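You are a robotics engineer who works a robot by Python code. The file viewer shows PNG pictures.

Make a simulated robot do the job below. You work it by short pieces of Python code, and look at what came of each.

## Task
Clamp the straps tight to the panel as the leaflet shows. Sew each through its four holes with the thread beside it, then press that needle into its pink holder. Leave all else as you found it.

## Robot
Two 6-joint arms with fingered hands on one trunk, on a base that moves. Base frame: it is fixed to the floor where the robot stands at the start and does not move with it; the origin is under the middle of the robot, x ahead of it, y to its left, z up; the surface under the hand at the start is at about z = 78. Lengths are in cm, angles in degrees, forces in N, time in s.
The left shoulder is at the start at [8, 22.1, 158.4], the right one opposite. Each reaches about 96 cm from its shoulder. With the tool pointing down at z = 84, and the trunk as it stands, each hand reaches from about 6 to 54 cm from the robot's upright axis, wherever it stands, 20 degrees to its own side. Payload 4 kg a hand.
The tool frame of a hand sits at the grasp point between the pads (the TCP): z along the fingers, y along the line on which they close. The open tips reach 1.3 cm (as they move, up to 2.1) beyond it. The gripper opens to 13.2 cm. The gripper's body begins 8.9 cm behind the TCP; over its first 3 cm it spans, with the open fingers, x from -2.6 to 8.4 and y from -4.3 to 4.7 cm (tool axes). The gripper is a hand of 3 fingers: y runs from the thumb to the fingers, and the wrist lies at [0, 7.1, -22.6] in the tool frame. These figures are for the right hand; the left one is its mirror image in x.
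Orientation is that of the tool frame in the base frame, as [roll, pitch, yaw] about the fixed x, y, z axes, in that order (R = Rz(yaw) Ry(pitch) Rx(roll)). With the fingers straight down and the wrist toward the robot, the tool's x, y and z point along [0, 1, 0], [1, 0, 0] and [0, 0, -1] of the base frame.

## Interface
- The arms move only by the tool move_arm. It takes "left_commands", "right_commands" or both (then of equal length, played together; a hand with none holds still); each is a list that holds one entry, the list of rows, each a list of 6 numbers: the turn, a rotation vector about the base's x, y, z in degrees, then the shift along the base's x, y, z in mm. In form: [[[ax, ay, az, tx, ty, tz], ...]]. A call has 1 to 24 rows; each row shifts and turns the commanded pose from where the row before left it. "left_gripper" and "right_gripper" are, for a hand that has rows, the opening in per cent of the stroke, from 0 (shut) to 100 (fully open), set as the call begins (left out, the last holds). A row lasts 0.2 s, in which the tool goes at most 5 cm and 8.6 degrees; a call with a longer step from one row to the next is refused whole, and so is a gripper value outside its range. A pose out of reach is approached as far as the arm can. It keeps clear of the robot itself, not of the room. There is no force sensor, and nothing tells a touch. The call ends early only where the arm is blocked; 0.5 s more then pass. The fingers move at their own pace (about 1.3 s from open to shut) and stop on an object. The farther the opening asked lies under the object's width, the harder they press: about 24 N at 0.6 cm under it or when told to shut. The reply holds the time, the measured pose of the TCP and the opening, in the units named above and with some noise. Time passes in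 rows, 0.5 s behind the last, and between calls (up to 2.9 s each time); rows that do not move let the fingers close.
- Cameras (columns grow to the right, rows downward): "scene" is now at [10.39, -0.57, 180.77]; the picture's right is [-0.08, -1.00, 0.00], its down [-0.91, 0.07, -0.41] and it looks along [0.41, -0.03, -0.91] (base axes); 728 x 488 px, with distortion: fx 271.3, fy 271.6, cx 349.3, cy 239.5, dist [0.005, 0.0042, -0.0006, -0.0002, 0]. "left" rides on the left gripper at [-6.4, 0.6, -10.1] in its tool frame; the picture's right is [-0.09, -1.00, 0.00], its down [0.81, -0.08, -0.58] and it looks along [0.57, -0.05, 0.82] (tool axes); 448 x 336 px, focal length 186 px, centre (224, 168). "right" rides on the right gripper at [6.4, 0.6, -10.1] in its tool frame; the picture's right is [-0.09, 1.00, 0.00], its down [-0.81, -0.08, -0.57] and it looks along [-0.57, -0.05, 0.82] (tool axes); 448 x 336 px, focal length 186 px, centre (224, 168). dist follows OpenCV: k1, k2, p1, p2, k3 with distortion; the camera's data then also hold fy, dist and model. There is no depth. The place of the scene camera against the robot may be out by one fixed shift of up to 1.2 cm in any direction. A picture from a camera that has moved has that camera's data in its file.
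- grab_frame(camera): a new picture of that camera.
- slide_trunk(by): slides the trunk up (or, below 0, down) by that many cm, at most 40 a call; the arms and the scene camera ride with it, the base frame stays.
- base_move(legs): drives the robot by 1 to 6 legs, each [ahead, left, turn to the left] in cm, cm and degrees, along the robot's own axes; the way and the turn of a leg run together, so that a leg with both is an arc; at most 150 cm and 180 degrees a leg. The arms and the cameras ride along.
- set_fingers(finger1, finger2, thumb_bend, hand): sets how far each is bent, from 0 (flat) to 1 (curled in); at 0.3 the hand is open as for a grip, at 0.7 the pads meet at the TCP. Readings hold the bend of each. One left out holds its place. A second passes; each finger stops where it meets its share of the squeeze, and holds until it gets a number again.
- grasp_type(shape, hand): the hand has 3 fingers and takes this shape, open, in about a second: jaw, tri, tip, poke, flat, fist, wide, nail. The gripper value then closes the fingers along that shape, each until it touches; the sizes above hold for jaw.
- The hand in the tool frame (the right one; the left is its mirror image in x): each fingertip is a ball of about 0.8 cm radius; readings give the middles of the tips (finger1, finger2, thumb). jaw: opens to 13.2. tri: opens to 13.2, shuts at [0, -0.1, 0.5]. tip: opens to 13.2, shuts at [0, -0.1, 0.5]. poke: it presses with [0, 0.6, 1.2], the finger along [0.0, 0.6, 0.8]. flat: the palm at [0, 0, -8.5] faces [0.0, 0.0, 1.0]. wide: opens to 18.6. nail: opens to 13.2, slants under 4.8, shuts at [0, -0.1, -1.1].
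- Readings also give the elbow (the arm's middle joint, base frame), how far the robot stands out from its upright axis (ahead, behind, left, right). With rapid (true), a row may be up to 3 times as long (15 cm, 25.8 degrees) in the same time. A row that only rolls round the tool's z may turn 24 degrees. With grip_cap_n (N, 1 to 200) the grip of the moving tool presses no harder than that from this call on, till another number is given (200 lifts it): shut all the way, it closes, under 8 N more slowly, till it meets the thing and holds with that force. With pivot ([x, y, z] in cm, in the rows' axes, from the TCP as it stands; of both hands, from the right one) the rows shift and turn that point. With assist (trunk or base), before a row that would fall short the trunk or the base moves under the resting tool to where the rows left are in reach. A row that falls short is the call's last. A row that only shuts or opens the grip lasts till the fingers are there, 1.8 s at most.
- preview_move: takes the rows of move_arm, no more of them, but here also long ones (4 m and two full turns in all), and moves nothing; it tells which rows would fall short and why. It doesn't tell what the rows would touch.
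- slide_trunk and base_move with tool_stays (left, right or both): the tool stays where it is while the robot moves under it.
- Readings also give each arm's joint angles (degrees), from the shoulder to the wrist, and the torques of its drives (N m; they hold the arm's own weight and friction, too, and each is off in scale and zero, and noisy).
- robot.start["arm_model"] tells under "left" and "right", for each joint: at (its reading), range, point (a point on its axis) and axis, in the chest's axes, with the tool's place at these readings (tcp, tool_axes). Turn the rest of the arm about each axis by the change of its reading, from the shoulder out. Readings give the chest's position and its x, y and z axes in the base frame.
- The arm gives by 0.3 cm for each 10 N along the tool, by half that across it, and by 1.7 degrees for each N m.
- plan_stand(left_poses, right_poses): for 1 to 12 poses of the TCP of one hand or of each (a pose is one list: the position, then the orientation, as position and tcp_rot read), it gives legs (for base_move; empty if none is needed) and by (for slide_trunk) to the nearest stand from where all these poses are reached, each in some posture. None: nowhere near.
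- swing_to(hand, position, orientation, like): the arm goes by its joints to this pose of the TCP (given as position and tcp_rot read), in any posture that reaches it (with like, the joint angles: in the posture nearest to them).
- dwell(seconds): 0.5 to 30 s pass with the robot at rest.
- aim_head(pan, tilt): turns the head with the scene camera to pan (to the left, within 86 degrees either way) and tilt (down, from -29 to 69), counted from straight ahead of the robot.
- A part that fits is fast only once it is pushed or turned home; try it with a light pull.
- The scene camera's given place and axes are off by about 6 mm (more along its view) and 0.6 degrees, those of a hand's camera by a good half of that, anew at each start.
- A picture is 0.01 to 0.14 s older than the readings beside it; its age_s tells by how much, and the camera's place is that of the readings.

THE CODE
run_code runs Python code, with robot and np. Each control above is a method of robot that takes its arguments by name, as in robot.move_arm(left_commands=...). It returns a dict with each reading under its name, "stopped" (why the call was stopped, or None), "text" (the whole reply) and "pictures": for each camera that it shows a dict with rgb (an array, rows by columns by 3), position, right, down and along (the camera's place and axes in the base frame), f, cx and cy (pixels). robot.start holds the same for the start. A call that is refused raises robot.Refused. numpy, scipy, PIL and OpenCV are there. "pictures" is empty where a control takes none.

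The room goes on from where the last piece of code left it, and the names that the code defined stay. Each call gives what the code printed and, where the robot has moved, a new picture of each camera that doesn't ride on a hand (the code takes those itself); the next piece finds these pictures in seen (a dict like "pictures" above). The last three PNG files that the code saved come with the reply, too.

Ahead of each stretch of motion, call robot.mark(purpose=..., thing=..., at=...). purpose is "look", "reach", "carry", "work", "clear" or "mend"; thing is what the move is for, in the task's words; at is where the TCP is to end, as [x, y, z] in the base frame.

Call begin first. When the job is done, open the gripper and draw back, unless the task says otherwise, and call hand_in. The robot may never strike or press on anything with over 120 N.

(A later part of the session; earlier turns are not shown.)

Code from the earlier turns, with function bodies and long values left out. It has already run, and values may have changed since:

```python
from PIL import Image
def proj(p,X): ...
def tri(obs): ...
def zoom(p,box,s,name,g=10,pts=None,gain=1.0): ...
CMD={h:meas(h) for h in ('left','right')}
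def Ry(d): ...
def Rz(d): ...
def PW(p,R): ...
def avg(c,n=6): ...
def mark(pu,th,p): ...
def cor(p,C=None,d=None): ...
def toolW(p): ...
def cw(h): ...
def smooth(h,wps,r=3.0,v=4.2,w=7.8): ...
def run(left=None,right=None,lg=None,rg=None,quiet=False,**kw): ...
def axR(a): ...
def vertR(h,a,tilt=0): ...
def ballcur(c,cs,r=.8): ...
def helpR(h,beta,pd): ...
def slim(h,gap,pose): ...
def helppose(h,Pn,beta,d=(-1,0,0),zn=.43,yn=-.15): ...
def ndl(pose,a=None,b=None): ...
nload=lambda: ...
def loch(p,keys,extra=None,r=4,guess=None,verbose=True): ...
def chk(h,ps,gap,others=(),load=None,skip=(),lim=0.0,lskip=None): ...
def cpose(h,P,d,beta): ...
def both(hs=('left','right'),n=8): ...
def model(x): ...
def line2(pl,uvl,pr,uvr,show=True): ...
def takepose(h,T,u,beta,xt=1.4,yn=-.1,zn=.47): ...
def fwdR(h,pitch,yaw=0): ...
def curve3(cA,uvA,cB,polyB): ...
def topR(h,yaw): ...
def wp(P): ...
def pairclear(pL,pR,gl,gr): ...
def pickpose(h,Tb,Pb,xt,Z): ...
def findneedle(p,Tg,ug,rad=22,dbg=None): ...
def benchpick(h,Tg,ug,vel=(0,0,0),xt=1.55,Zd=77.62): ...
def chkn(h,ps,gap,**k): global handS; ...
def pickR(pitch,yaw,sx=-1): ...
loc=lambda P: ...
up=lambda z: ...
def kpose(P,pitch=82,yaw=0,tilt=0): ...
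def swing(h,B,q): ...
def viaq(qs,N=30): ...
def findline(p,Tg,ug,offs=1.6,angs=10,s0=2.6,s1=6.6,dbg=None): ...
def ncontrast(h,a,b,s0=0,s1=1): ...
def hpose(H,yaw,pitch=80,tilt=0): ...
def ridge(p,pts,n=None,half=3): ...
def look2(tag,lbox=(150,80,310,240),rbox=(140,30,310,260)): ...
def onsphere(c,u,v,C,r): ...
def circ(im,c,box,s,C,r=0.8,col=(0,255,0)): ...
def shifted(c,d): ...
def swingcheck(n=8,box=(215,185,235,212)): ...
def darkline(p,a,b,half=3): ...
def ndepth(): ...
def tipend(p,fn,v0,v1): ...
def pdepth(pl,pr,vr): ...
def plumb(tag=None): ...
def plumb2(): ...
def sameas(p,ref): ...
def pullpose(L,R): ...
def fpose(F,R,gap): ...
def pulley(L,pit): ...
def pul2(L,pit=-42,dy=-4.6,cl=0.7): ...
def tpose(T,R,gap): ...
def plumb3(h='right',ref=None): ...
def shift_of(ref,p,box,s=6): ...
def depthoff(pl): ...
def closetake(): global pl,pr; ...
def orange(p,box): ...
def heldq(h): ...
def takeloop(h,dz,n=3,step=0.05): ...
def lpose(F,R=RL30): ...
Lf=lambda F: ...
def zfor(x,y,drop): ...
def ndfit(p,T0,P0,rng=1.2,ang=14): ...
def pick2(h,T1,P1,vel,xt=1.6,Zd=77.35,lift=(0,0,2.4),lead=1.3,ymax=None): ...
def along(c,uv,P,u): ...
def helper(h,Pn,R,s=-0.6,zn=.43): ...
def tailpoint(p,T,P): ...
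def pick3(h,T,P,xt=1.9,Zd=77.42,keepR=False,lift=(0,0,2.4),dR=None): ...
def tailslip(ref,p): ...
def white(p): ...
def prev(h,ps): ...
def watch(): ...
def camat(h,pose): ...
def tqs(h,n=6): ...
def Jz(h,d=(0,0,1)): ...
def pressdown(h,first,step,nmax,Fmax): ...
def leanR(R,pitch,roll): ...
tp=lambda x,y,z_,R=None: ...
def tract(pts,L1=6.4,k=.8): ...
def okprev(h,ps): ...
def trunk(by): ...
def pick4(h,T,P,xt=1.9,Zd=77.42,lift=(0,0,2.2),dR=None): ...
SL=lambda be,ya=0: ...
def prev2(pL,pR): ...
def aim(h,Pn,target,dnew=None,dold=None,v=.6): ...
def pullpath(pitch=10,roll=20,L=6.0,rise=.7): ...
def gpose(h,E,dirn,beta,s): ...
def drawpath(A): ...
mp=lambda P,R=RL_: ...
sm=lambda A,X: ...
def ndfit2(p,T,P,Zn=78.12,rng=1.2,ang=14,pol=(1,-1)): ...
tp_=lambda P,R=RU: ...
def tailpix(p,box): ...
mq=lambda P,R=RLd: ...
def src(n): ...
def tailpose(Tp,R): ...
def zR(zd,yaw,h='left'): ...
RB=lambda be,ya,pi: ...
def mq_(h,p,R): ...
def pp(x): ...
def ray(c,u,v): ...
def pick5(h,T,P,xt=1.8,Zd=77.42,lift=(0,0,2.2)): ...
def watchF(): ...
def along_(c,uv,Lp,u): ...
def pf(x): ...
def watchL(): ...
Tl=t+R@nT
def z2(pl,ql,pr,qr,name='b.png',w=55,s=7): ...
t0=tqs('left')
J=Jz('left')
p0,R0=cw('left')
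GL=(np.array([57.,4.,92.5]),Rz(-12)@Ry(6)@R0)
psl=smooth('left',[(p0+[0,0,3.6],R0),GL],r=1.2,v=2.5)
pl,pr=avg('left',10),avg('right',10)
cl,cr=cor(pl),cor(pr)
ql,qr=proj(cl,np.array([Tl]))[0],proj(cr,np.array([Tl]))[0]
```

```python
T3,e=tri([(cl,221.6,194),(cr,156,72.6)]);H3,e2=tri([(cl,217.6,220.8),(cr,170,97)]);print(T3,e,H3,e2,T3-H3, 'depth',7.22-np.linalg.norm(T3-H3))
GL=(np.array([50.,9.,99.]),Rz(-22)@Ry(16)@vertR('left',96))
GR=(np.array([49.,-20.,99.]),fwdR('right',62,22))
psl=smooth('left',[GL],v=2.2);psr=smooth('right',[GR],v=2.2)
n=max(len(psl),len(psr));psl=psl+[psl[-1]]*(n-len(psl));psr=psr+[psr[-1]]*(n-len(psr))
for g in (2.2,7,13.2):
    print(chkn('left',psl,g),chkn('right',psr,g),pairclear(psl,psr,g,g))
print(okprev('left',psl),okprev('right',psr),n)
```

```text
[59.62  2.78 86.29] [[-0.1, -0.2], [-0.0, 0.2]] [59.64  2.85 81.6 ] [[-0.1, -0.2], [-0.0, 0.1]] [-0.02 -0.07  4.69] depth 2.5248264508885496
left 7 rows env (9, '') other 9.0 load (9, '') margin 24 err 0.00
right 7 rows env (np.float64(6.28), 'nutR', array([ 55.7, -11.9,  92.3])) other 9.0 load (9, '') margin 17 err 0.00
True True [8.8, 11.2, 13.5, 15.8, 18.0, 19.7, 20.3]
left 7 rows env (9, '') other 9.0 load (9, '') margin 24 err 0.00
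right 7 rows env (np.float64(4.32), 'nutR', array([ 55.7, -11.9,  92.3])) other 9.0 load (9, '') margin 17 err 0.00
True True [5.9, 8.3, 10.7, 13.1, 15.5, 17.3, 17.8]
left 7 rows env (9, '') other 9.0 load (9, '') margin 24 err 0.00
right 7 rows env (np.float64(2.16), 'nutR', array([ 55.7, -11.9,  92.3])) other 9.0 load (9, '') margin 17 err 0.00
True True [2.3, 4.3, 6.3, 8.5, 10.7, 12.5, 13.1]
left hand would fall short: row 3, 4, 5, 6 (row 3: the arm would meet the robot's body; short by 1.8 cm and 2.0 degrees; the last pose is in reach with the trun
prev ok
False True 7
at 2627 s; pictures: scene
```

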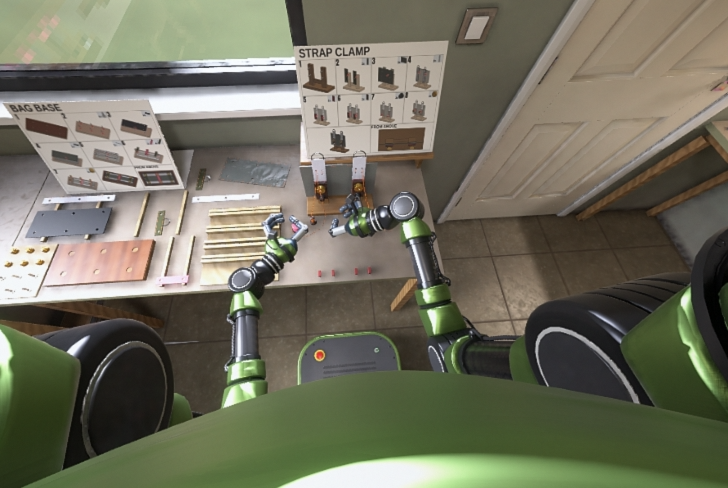

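```python
R96=vertR('left',96)
c=[(np.array([52.,11.,98.]),Rz(-12)@Ry(22)@R96),(np.array([53.,10.,99.]),Rz(-5)@Ry(25)@R96),(np.array([54.,12.,100.]),Rz(-12)@Ry(15)@R96),(np.array([52.,12.,97.]),Rz(-25)@Ry(30)@R96)]
good=None
for GL in c:
    psl=smooth('left',[GL],v=2.2)
    if chkn('left',psl,13.2) and okprev('left',psl): good=GL;break
print(good,len(psl))
```

```text
left 6 rows env (9, '') other 9.0 load (9, '') margin 24 err 0.00
left hand would fall short: row 3, 4, 5, 6 (row 3: the arm would meet the robot's body; short by 0.9 cm and 1.0 degrees; the last pose is in reach with the trun
left 6 rows env (9, '') other 9.0 load (9, '') margin 20 err 0.00
left hand would fall short: row 5, 6 (row 5: the arm would meet the robot's body; short by 1.9 cm and 4.0 degrees; the last pose is in reach with the trunk move
left 7 rows env (9, '') other 9.0 load (9, '') margin 27 err 0.00
left hand would fall short: row 4, 5, 6, 7 (row 4: the arm would meet the robot's body; short by 1.9 cm and 1.0 degrees; another posture of the arm reaches the 
left 6 rows env (9, '') other 9.0 load (9, '') margin 14 err 0.01
prev ok
(array([52., 12., 97.]), array([[-0.45,  0.34,  0.82],
       [ 0.21,  0.94, -0.27],
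       [-0.87,  0.05, -0.5 ]])) 6
at 2628 s; pictures: scene
```

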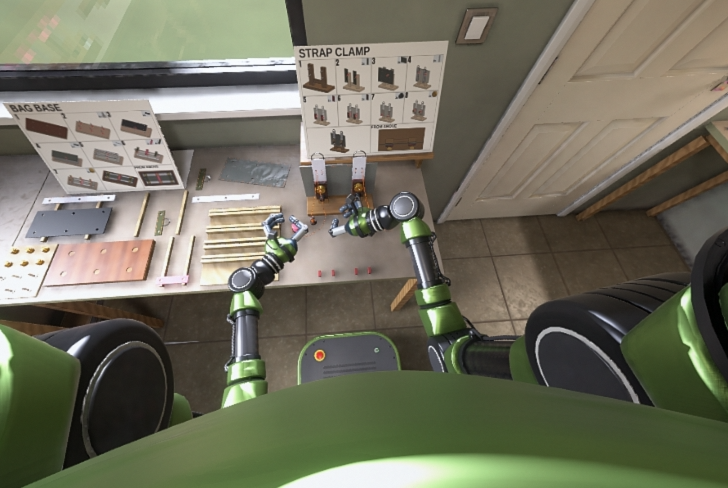

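```python
psl=smooth('left',[good],v=2.2);psr=smooth('right',[GR],v=2.2)
n=max(len(psl),len(psr));psl=psl+[psl[-1]]*(n-len(psl));psr=psr+[psr[-1]]*(n-len(psr))
print(pairclear(psl,psr,13.2,13.2))
mark('clear','sewn straps and needles',good[0])
run(left=psl,right=psr,lg=100,rg=100)
pl,pr=avg('left',10),avg('right',10)
Image.fromarray(np.hstack([zoom(pl,(0,0,448,336),2,None,20),zoom(pr,(0,0,448,336),2,None,20)])).save('a.png')
psn=avg('scene',10)
zoom(psn,(270,135,420,290),6,'b.png',10,gain=1.2);
```

```text
[2.5, 5.2, 7.9, 10.7, 13.5, 15.7, 16.3]
t 2631.0
left W [51.91 11.75 97.13] err [-0.09 -0.25  0.13] rot err [-0.29  0.01  0.15] gap 13.11 q [  32.5  -16.1  120.2   67.6 -101.2   28.4]
right W [ 49.   -19.95  98.86] err [ 0.    0.05 -0.14] rot err [-0.3   0.06 -0.02] gap 13.22 q [ -1.1 -28.7 130.2  62.3 -70.3  40.2]
at 2631 s; pictures: scene, a.png, b.png
```

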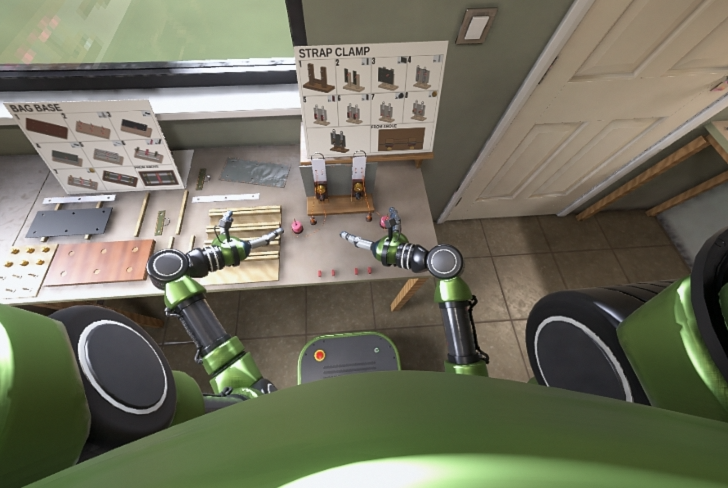

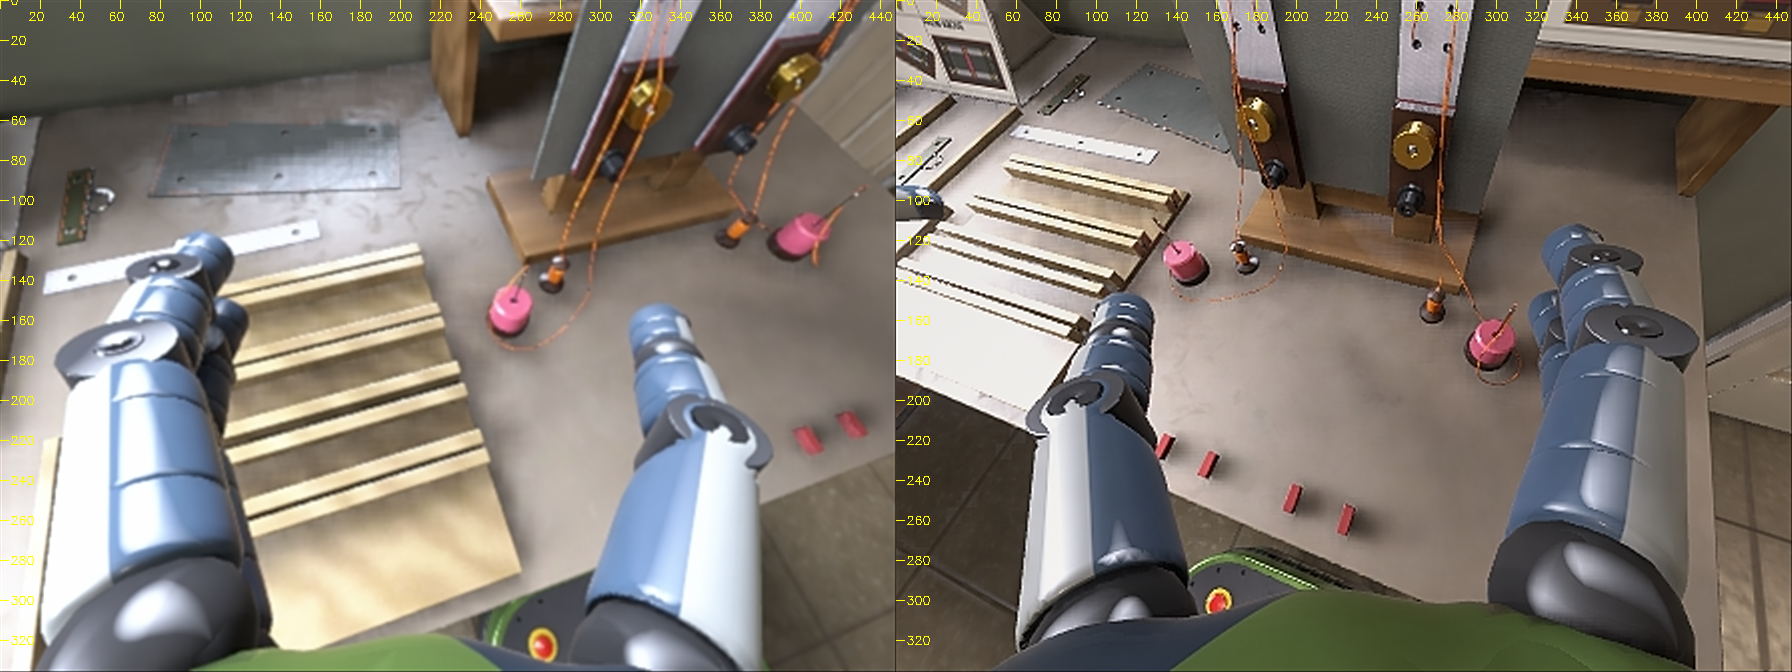

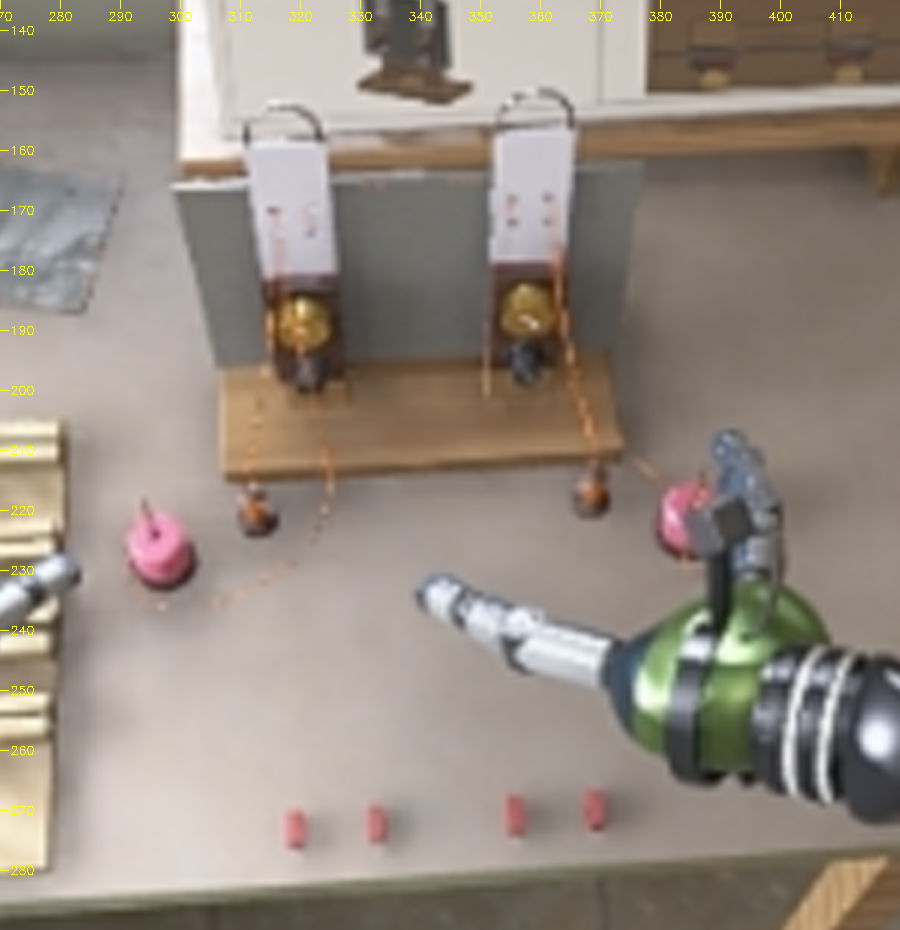

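```python
Image.fromarray(np.hstack([zoom(pl,(370,70,448,148),9,None,10,gain=1.3),zoom(pr,(260,130,338,208),9,None,10,gain=1.3)])).save('a.png')
p00=robot.start['pictures']['scene'];print(p00['position'],psn['position'],p00['along'],psn['along'])
Image.fromarray(np.vstack([zoom(p00,(0,40,728,340),2,None,0),zoom(psn,(0,40,728,340),2,None,0)])).save('b.png')
zoom(pr,(150,0,320,130),7,'c.png',10,gain=1.3);
```

```text
[ 10.39  -0.57 180.77] [ 11.04 -16.47 163.61] [ 0.41 -0.03 -0.91] [ 0.39 -0.13 -0.91]
at 2631 s; pictures: a.png, b.png, c.png
```

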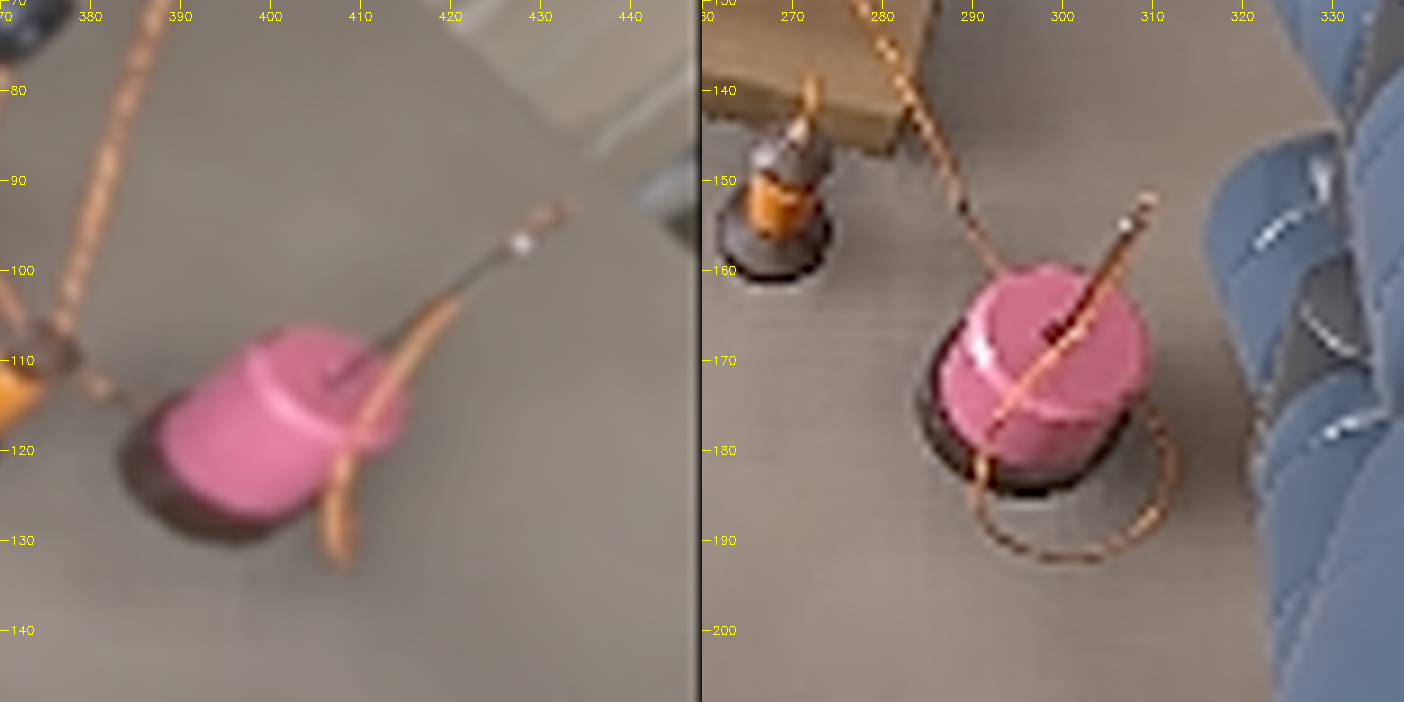

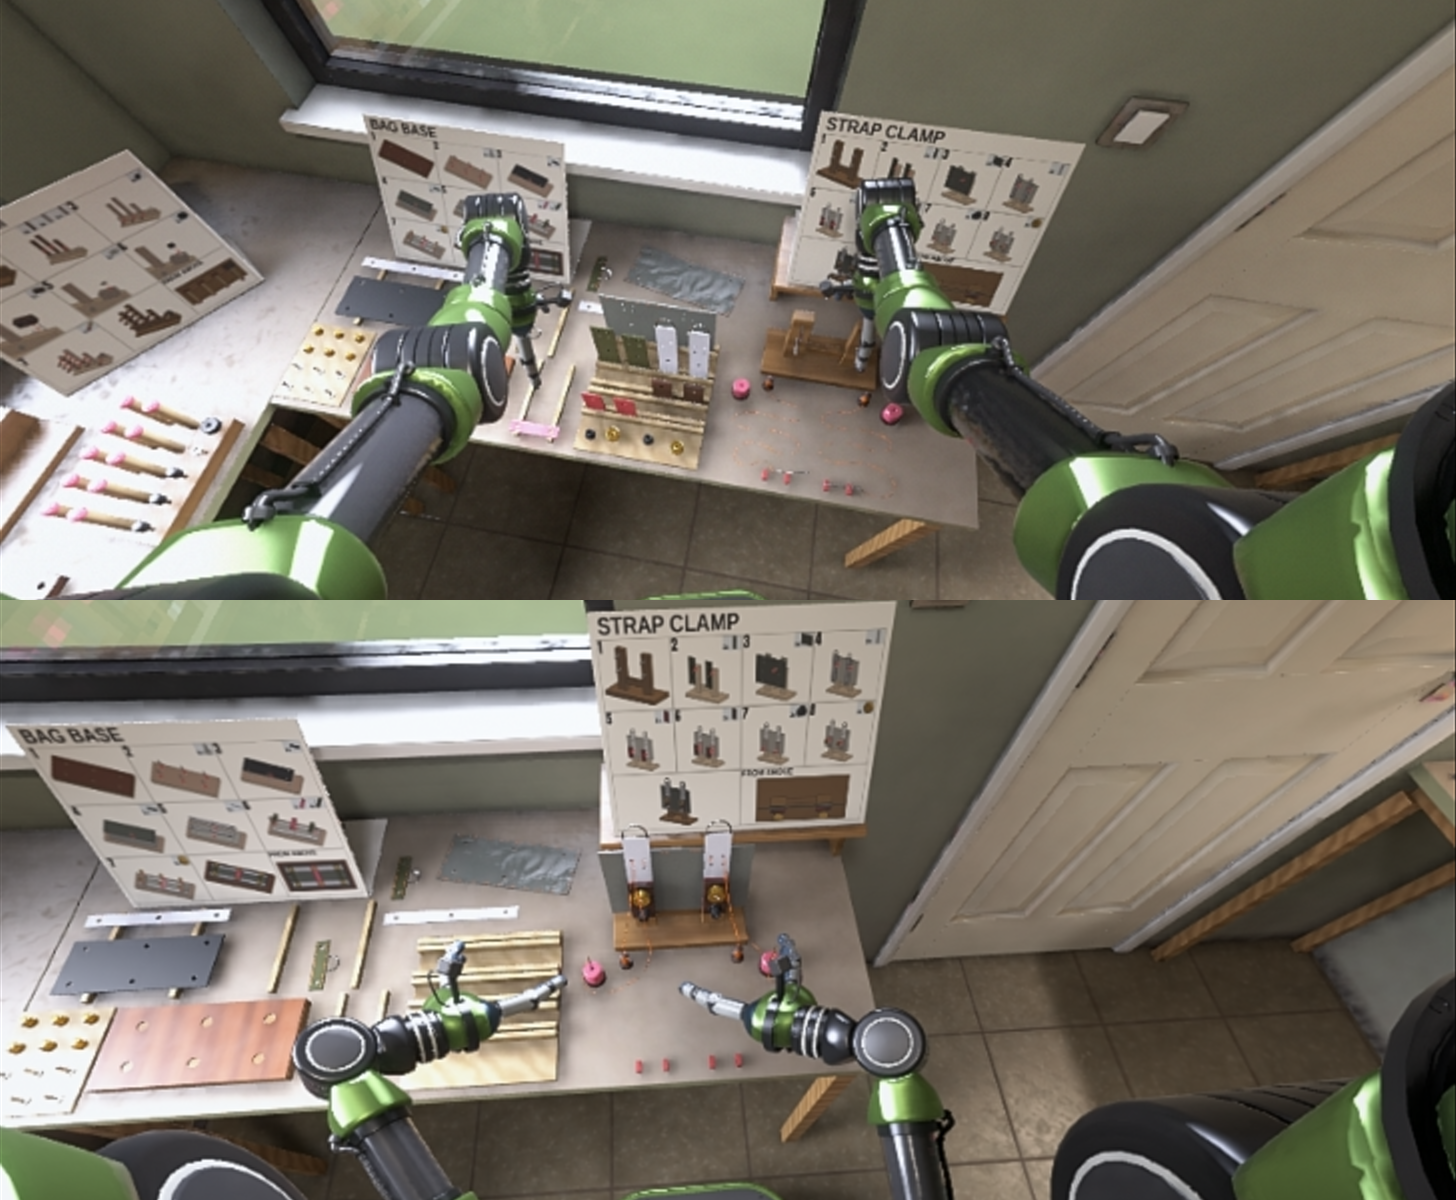

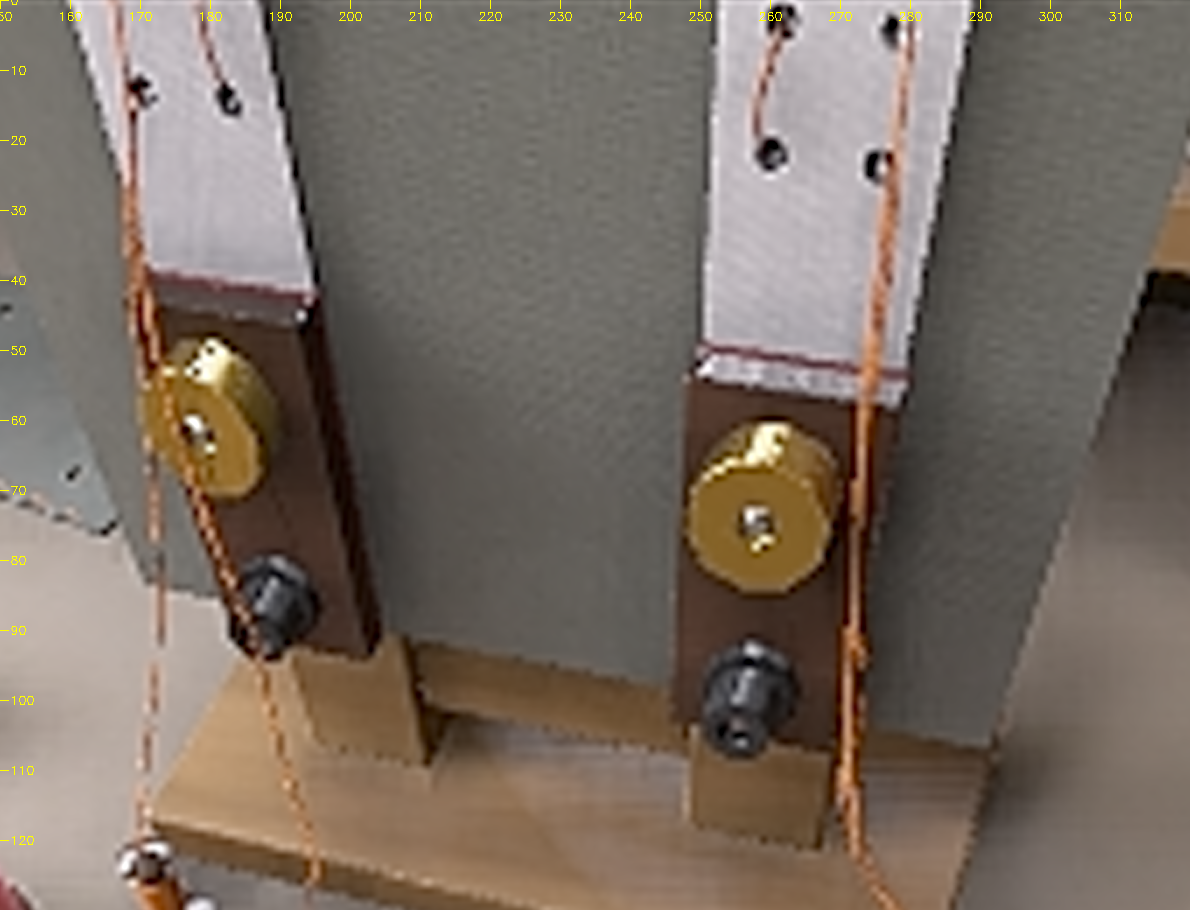

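```python
cl,cr=cor(pl),cor(pr)
T4,e=tri([(cl,433,93.3),(cr,309.5,151.8)]);H4,e2=tri([(cl,407,112),(cr,299.5,167)]);print(T4,e,H4,e2,T4-H4,'depth',7.22-np.linalg.norm(T4-H4))
```

```text
[ 59.59 -28.03  86.23] [[0.0, -0.2], [-0.1, 0.3]] [ 59.61 -27.97  81.59] [[0.0, 0.3], [0.1, -0.3]] [-0.02 -0.06  4.64] depth 2.575595823069615
at 2631 s; pictures: none, as the robot has not moved
```

Request:
hand_in()

```text
Handed in.
```

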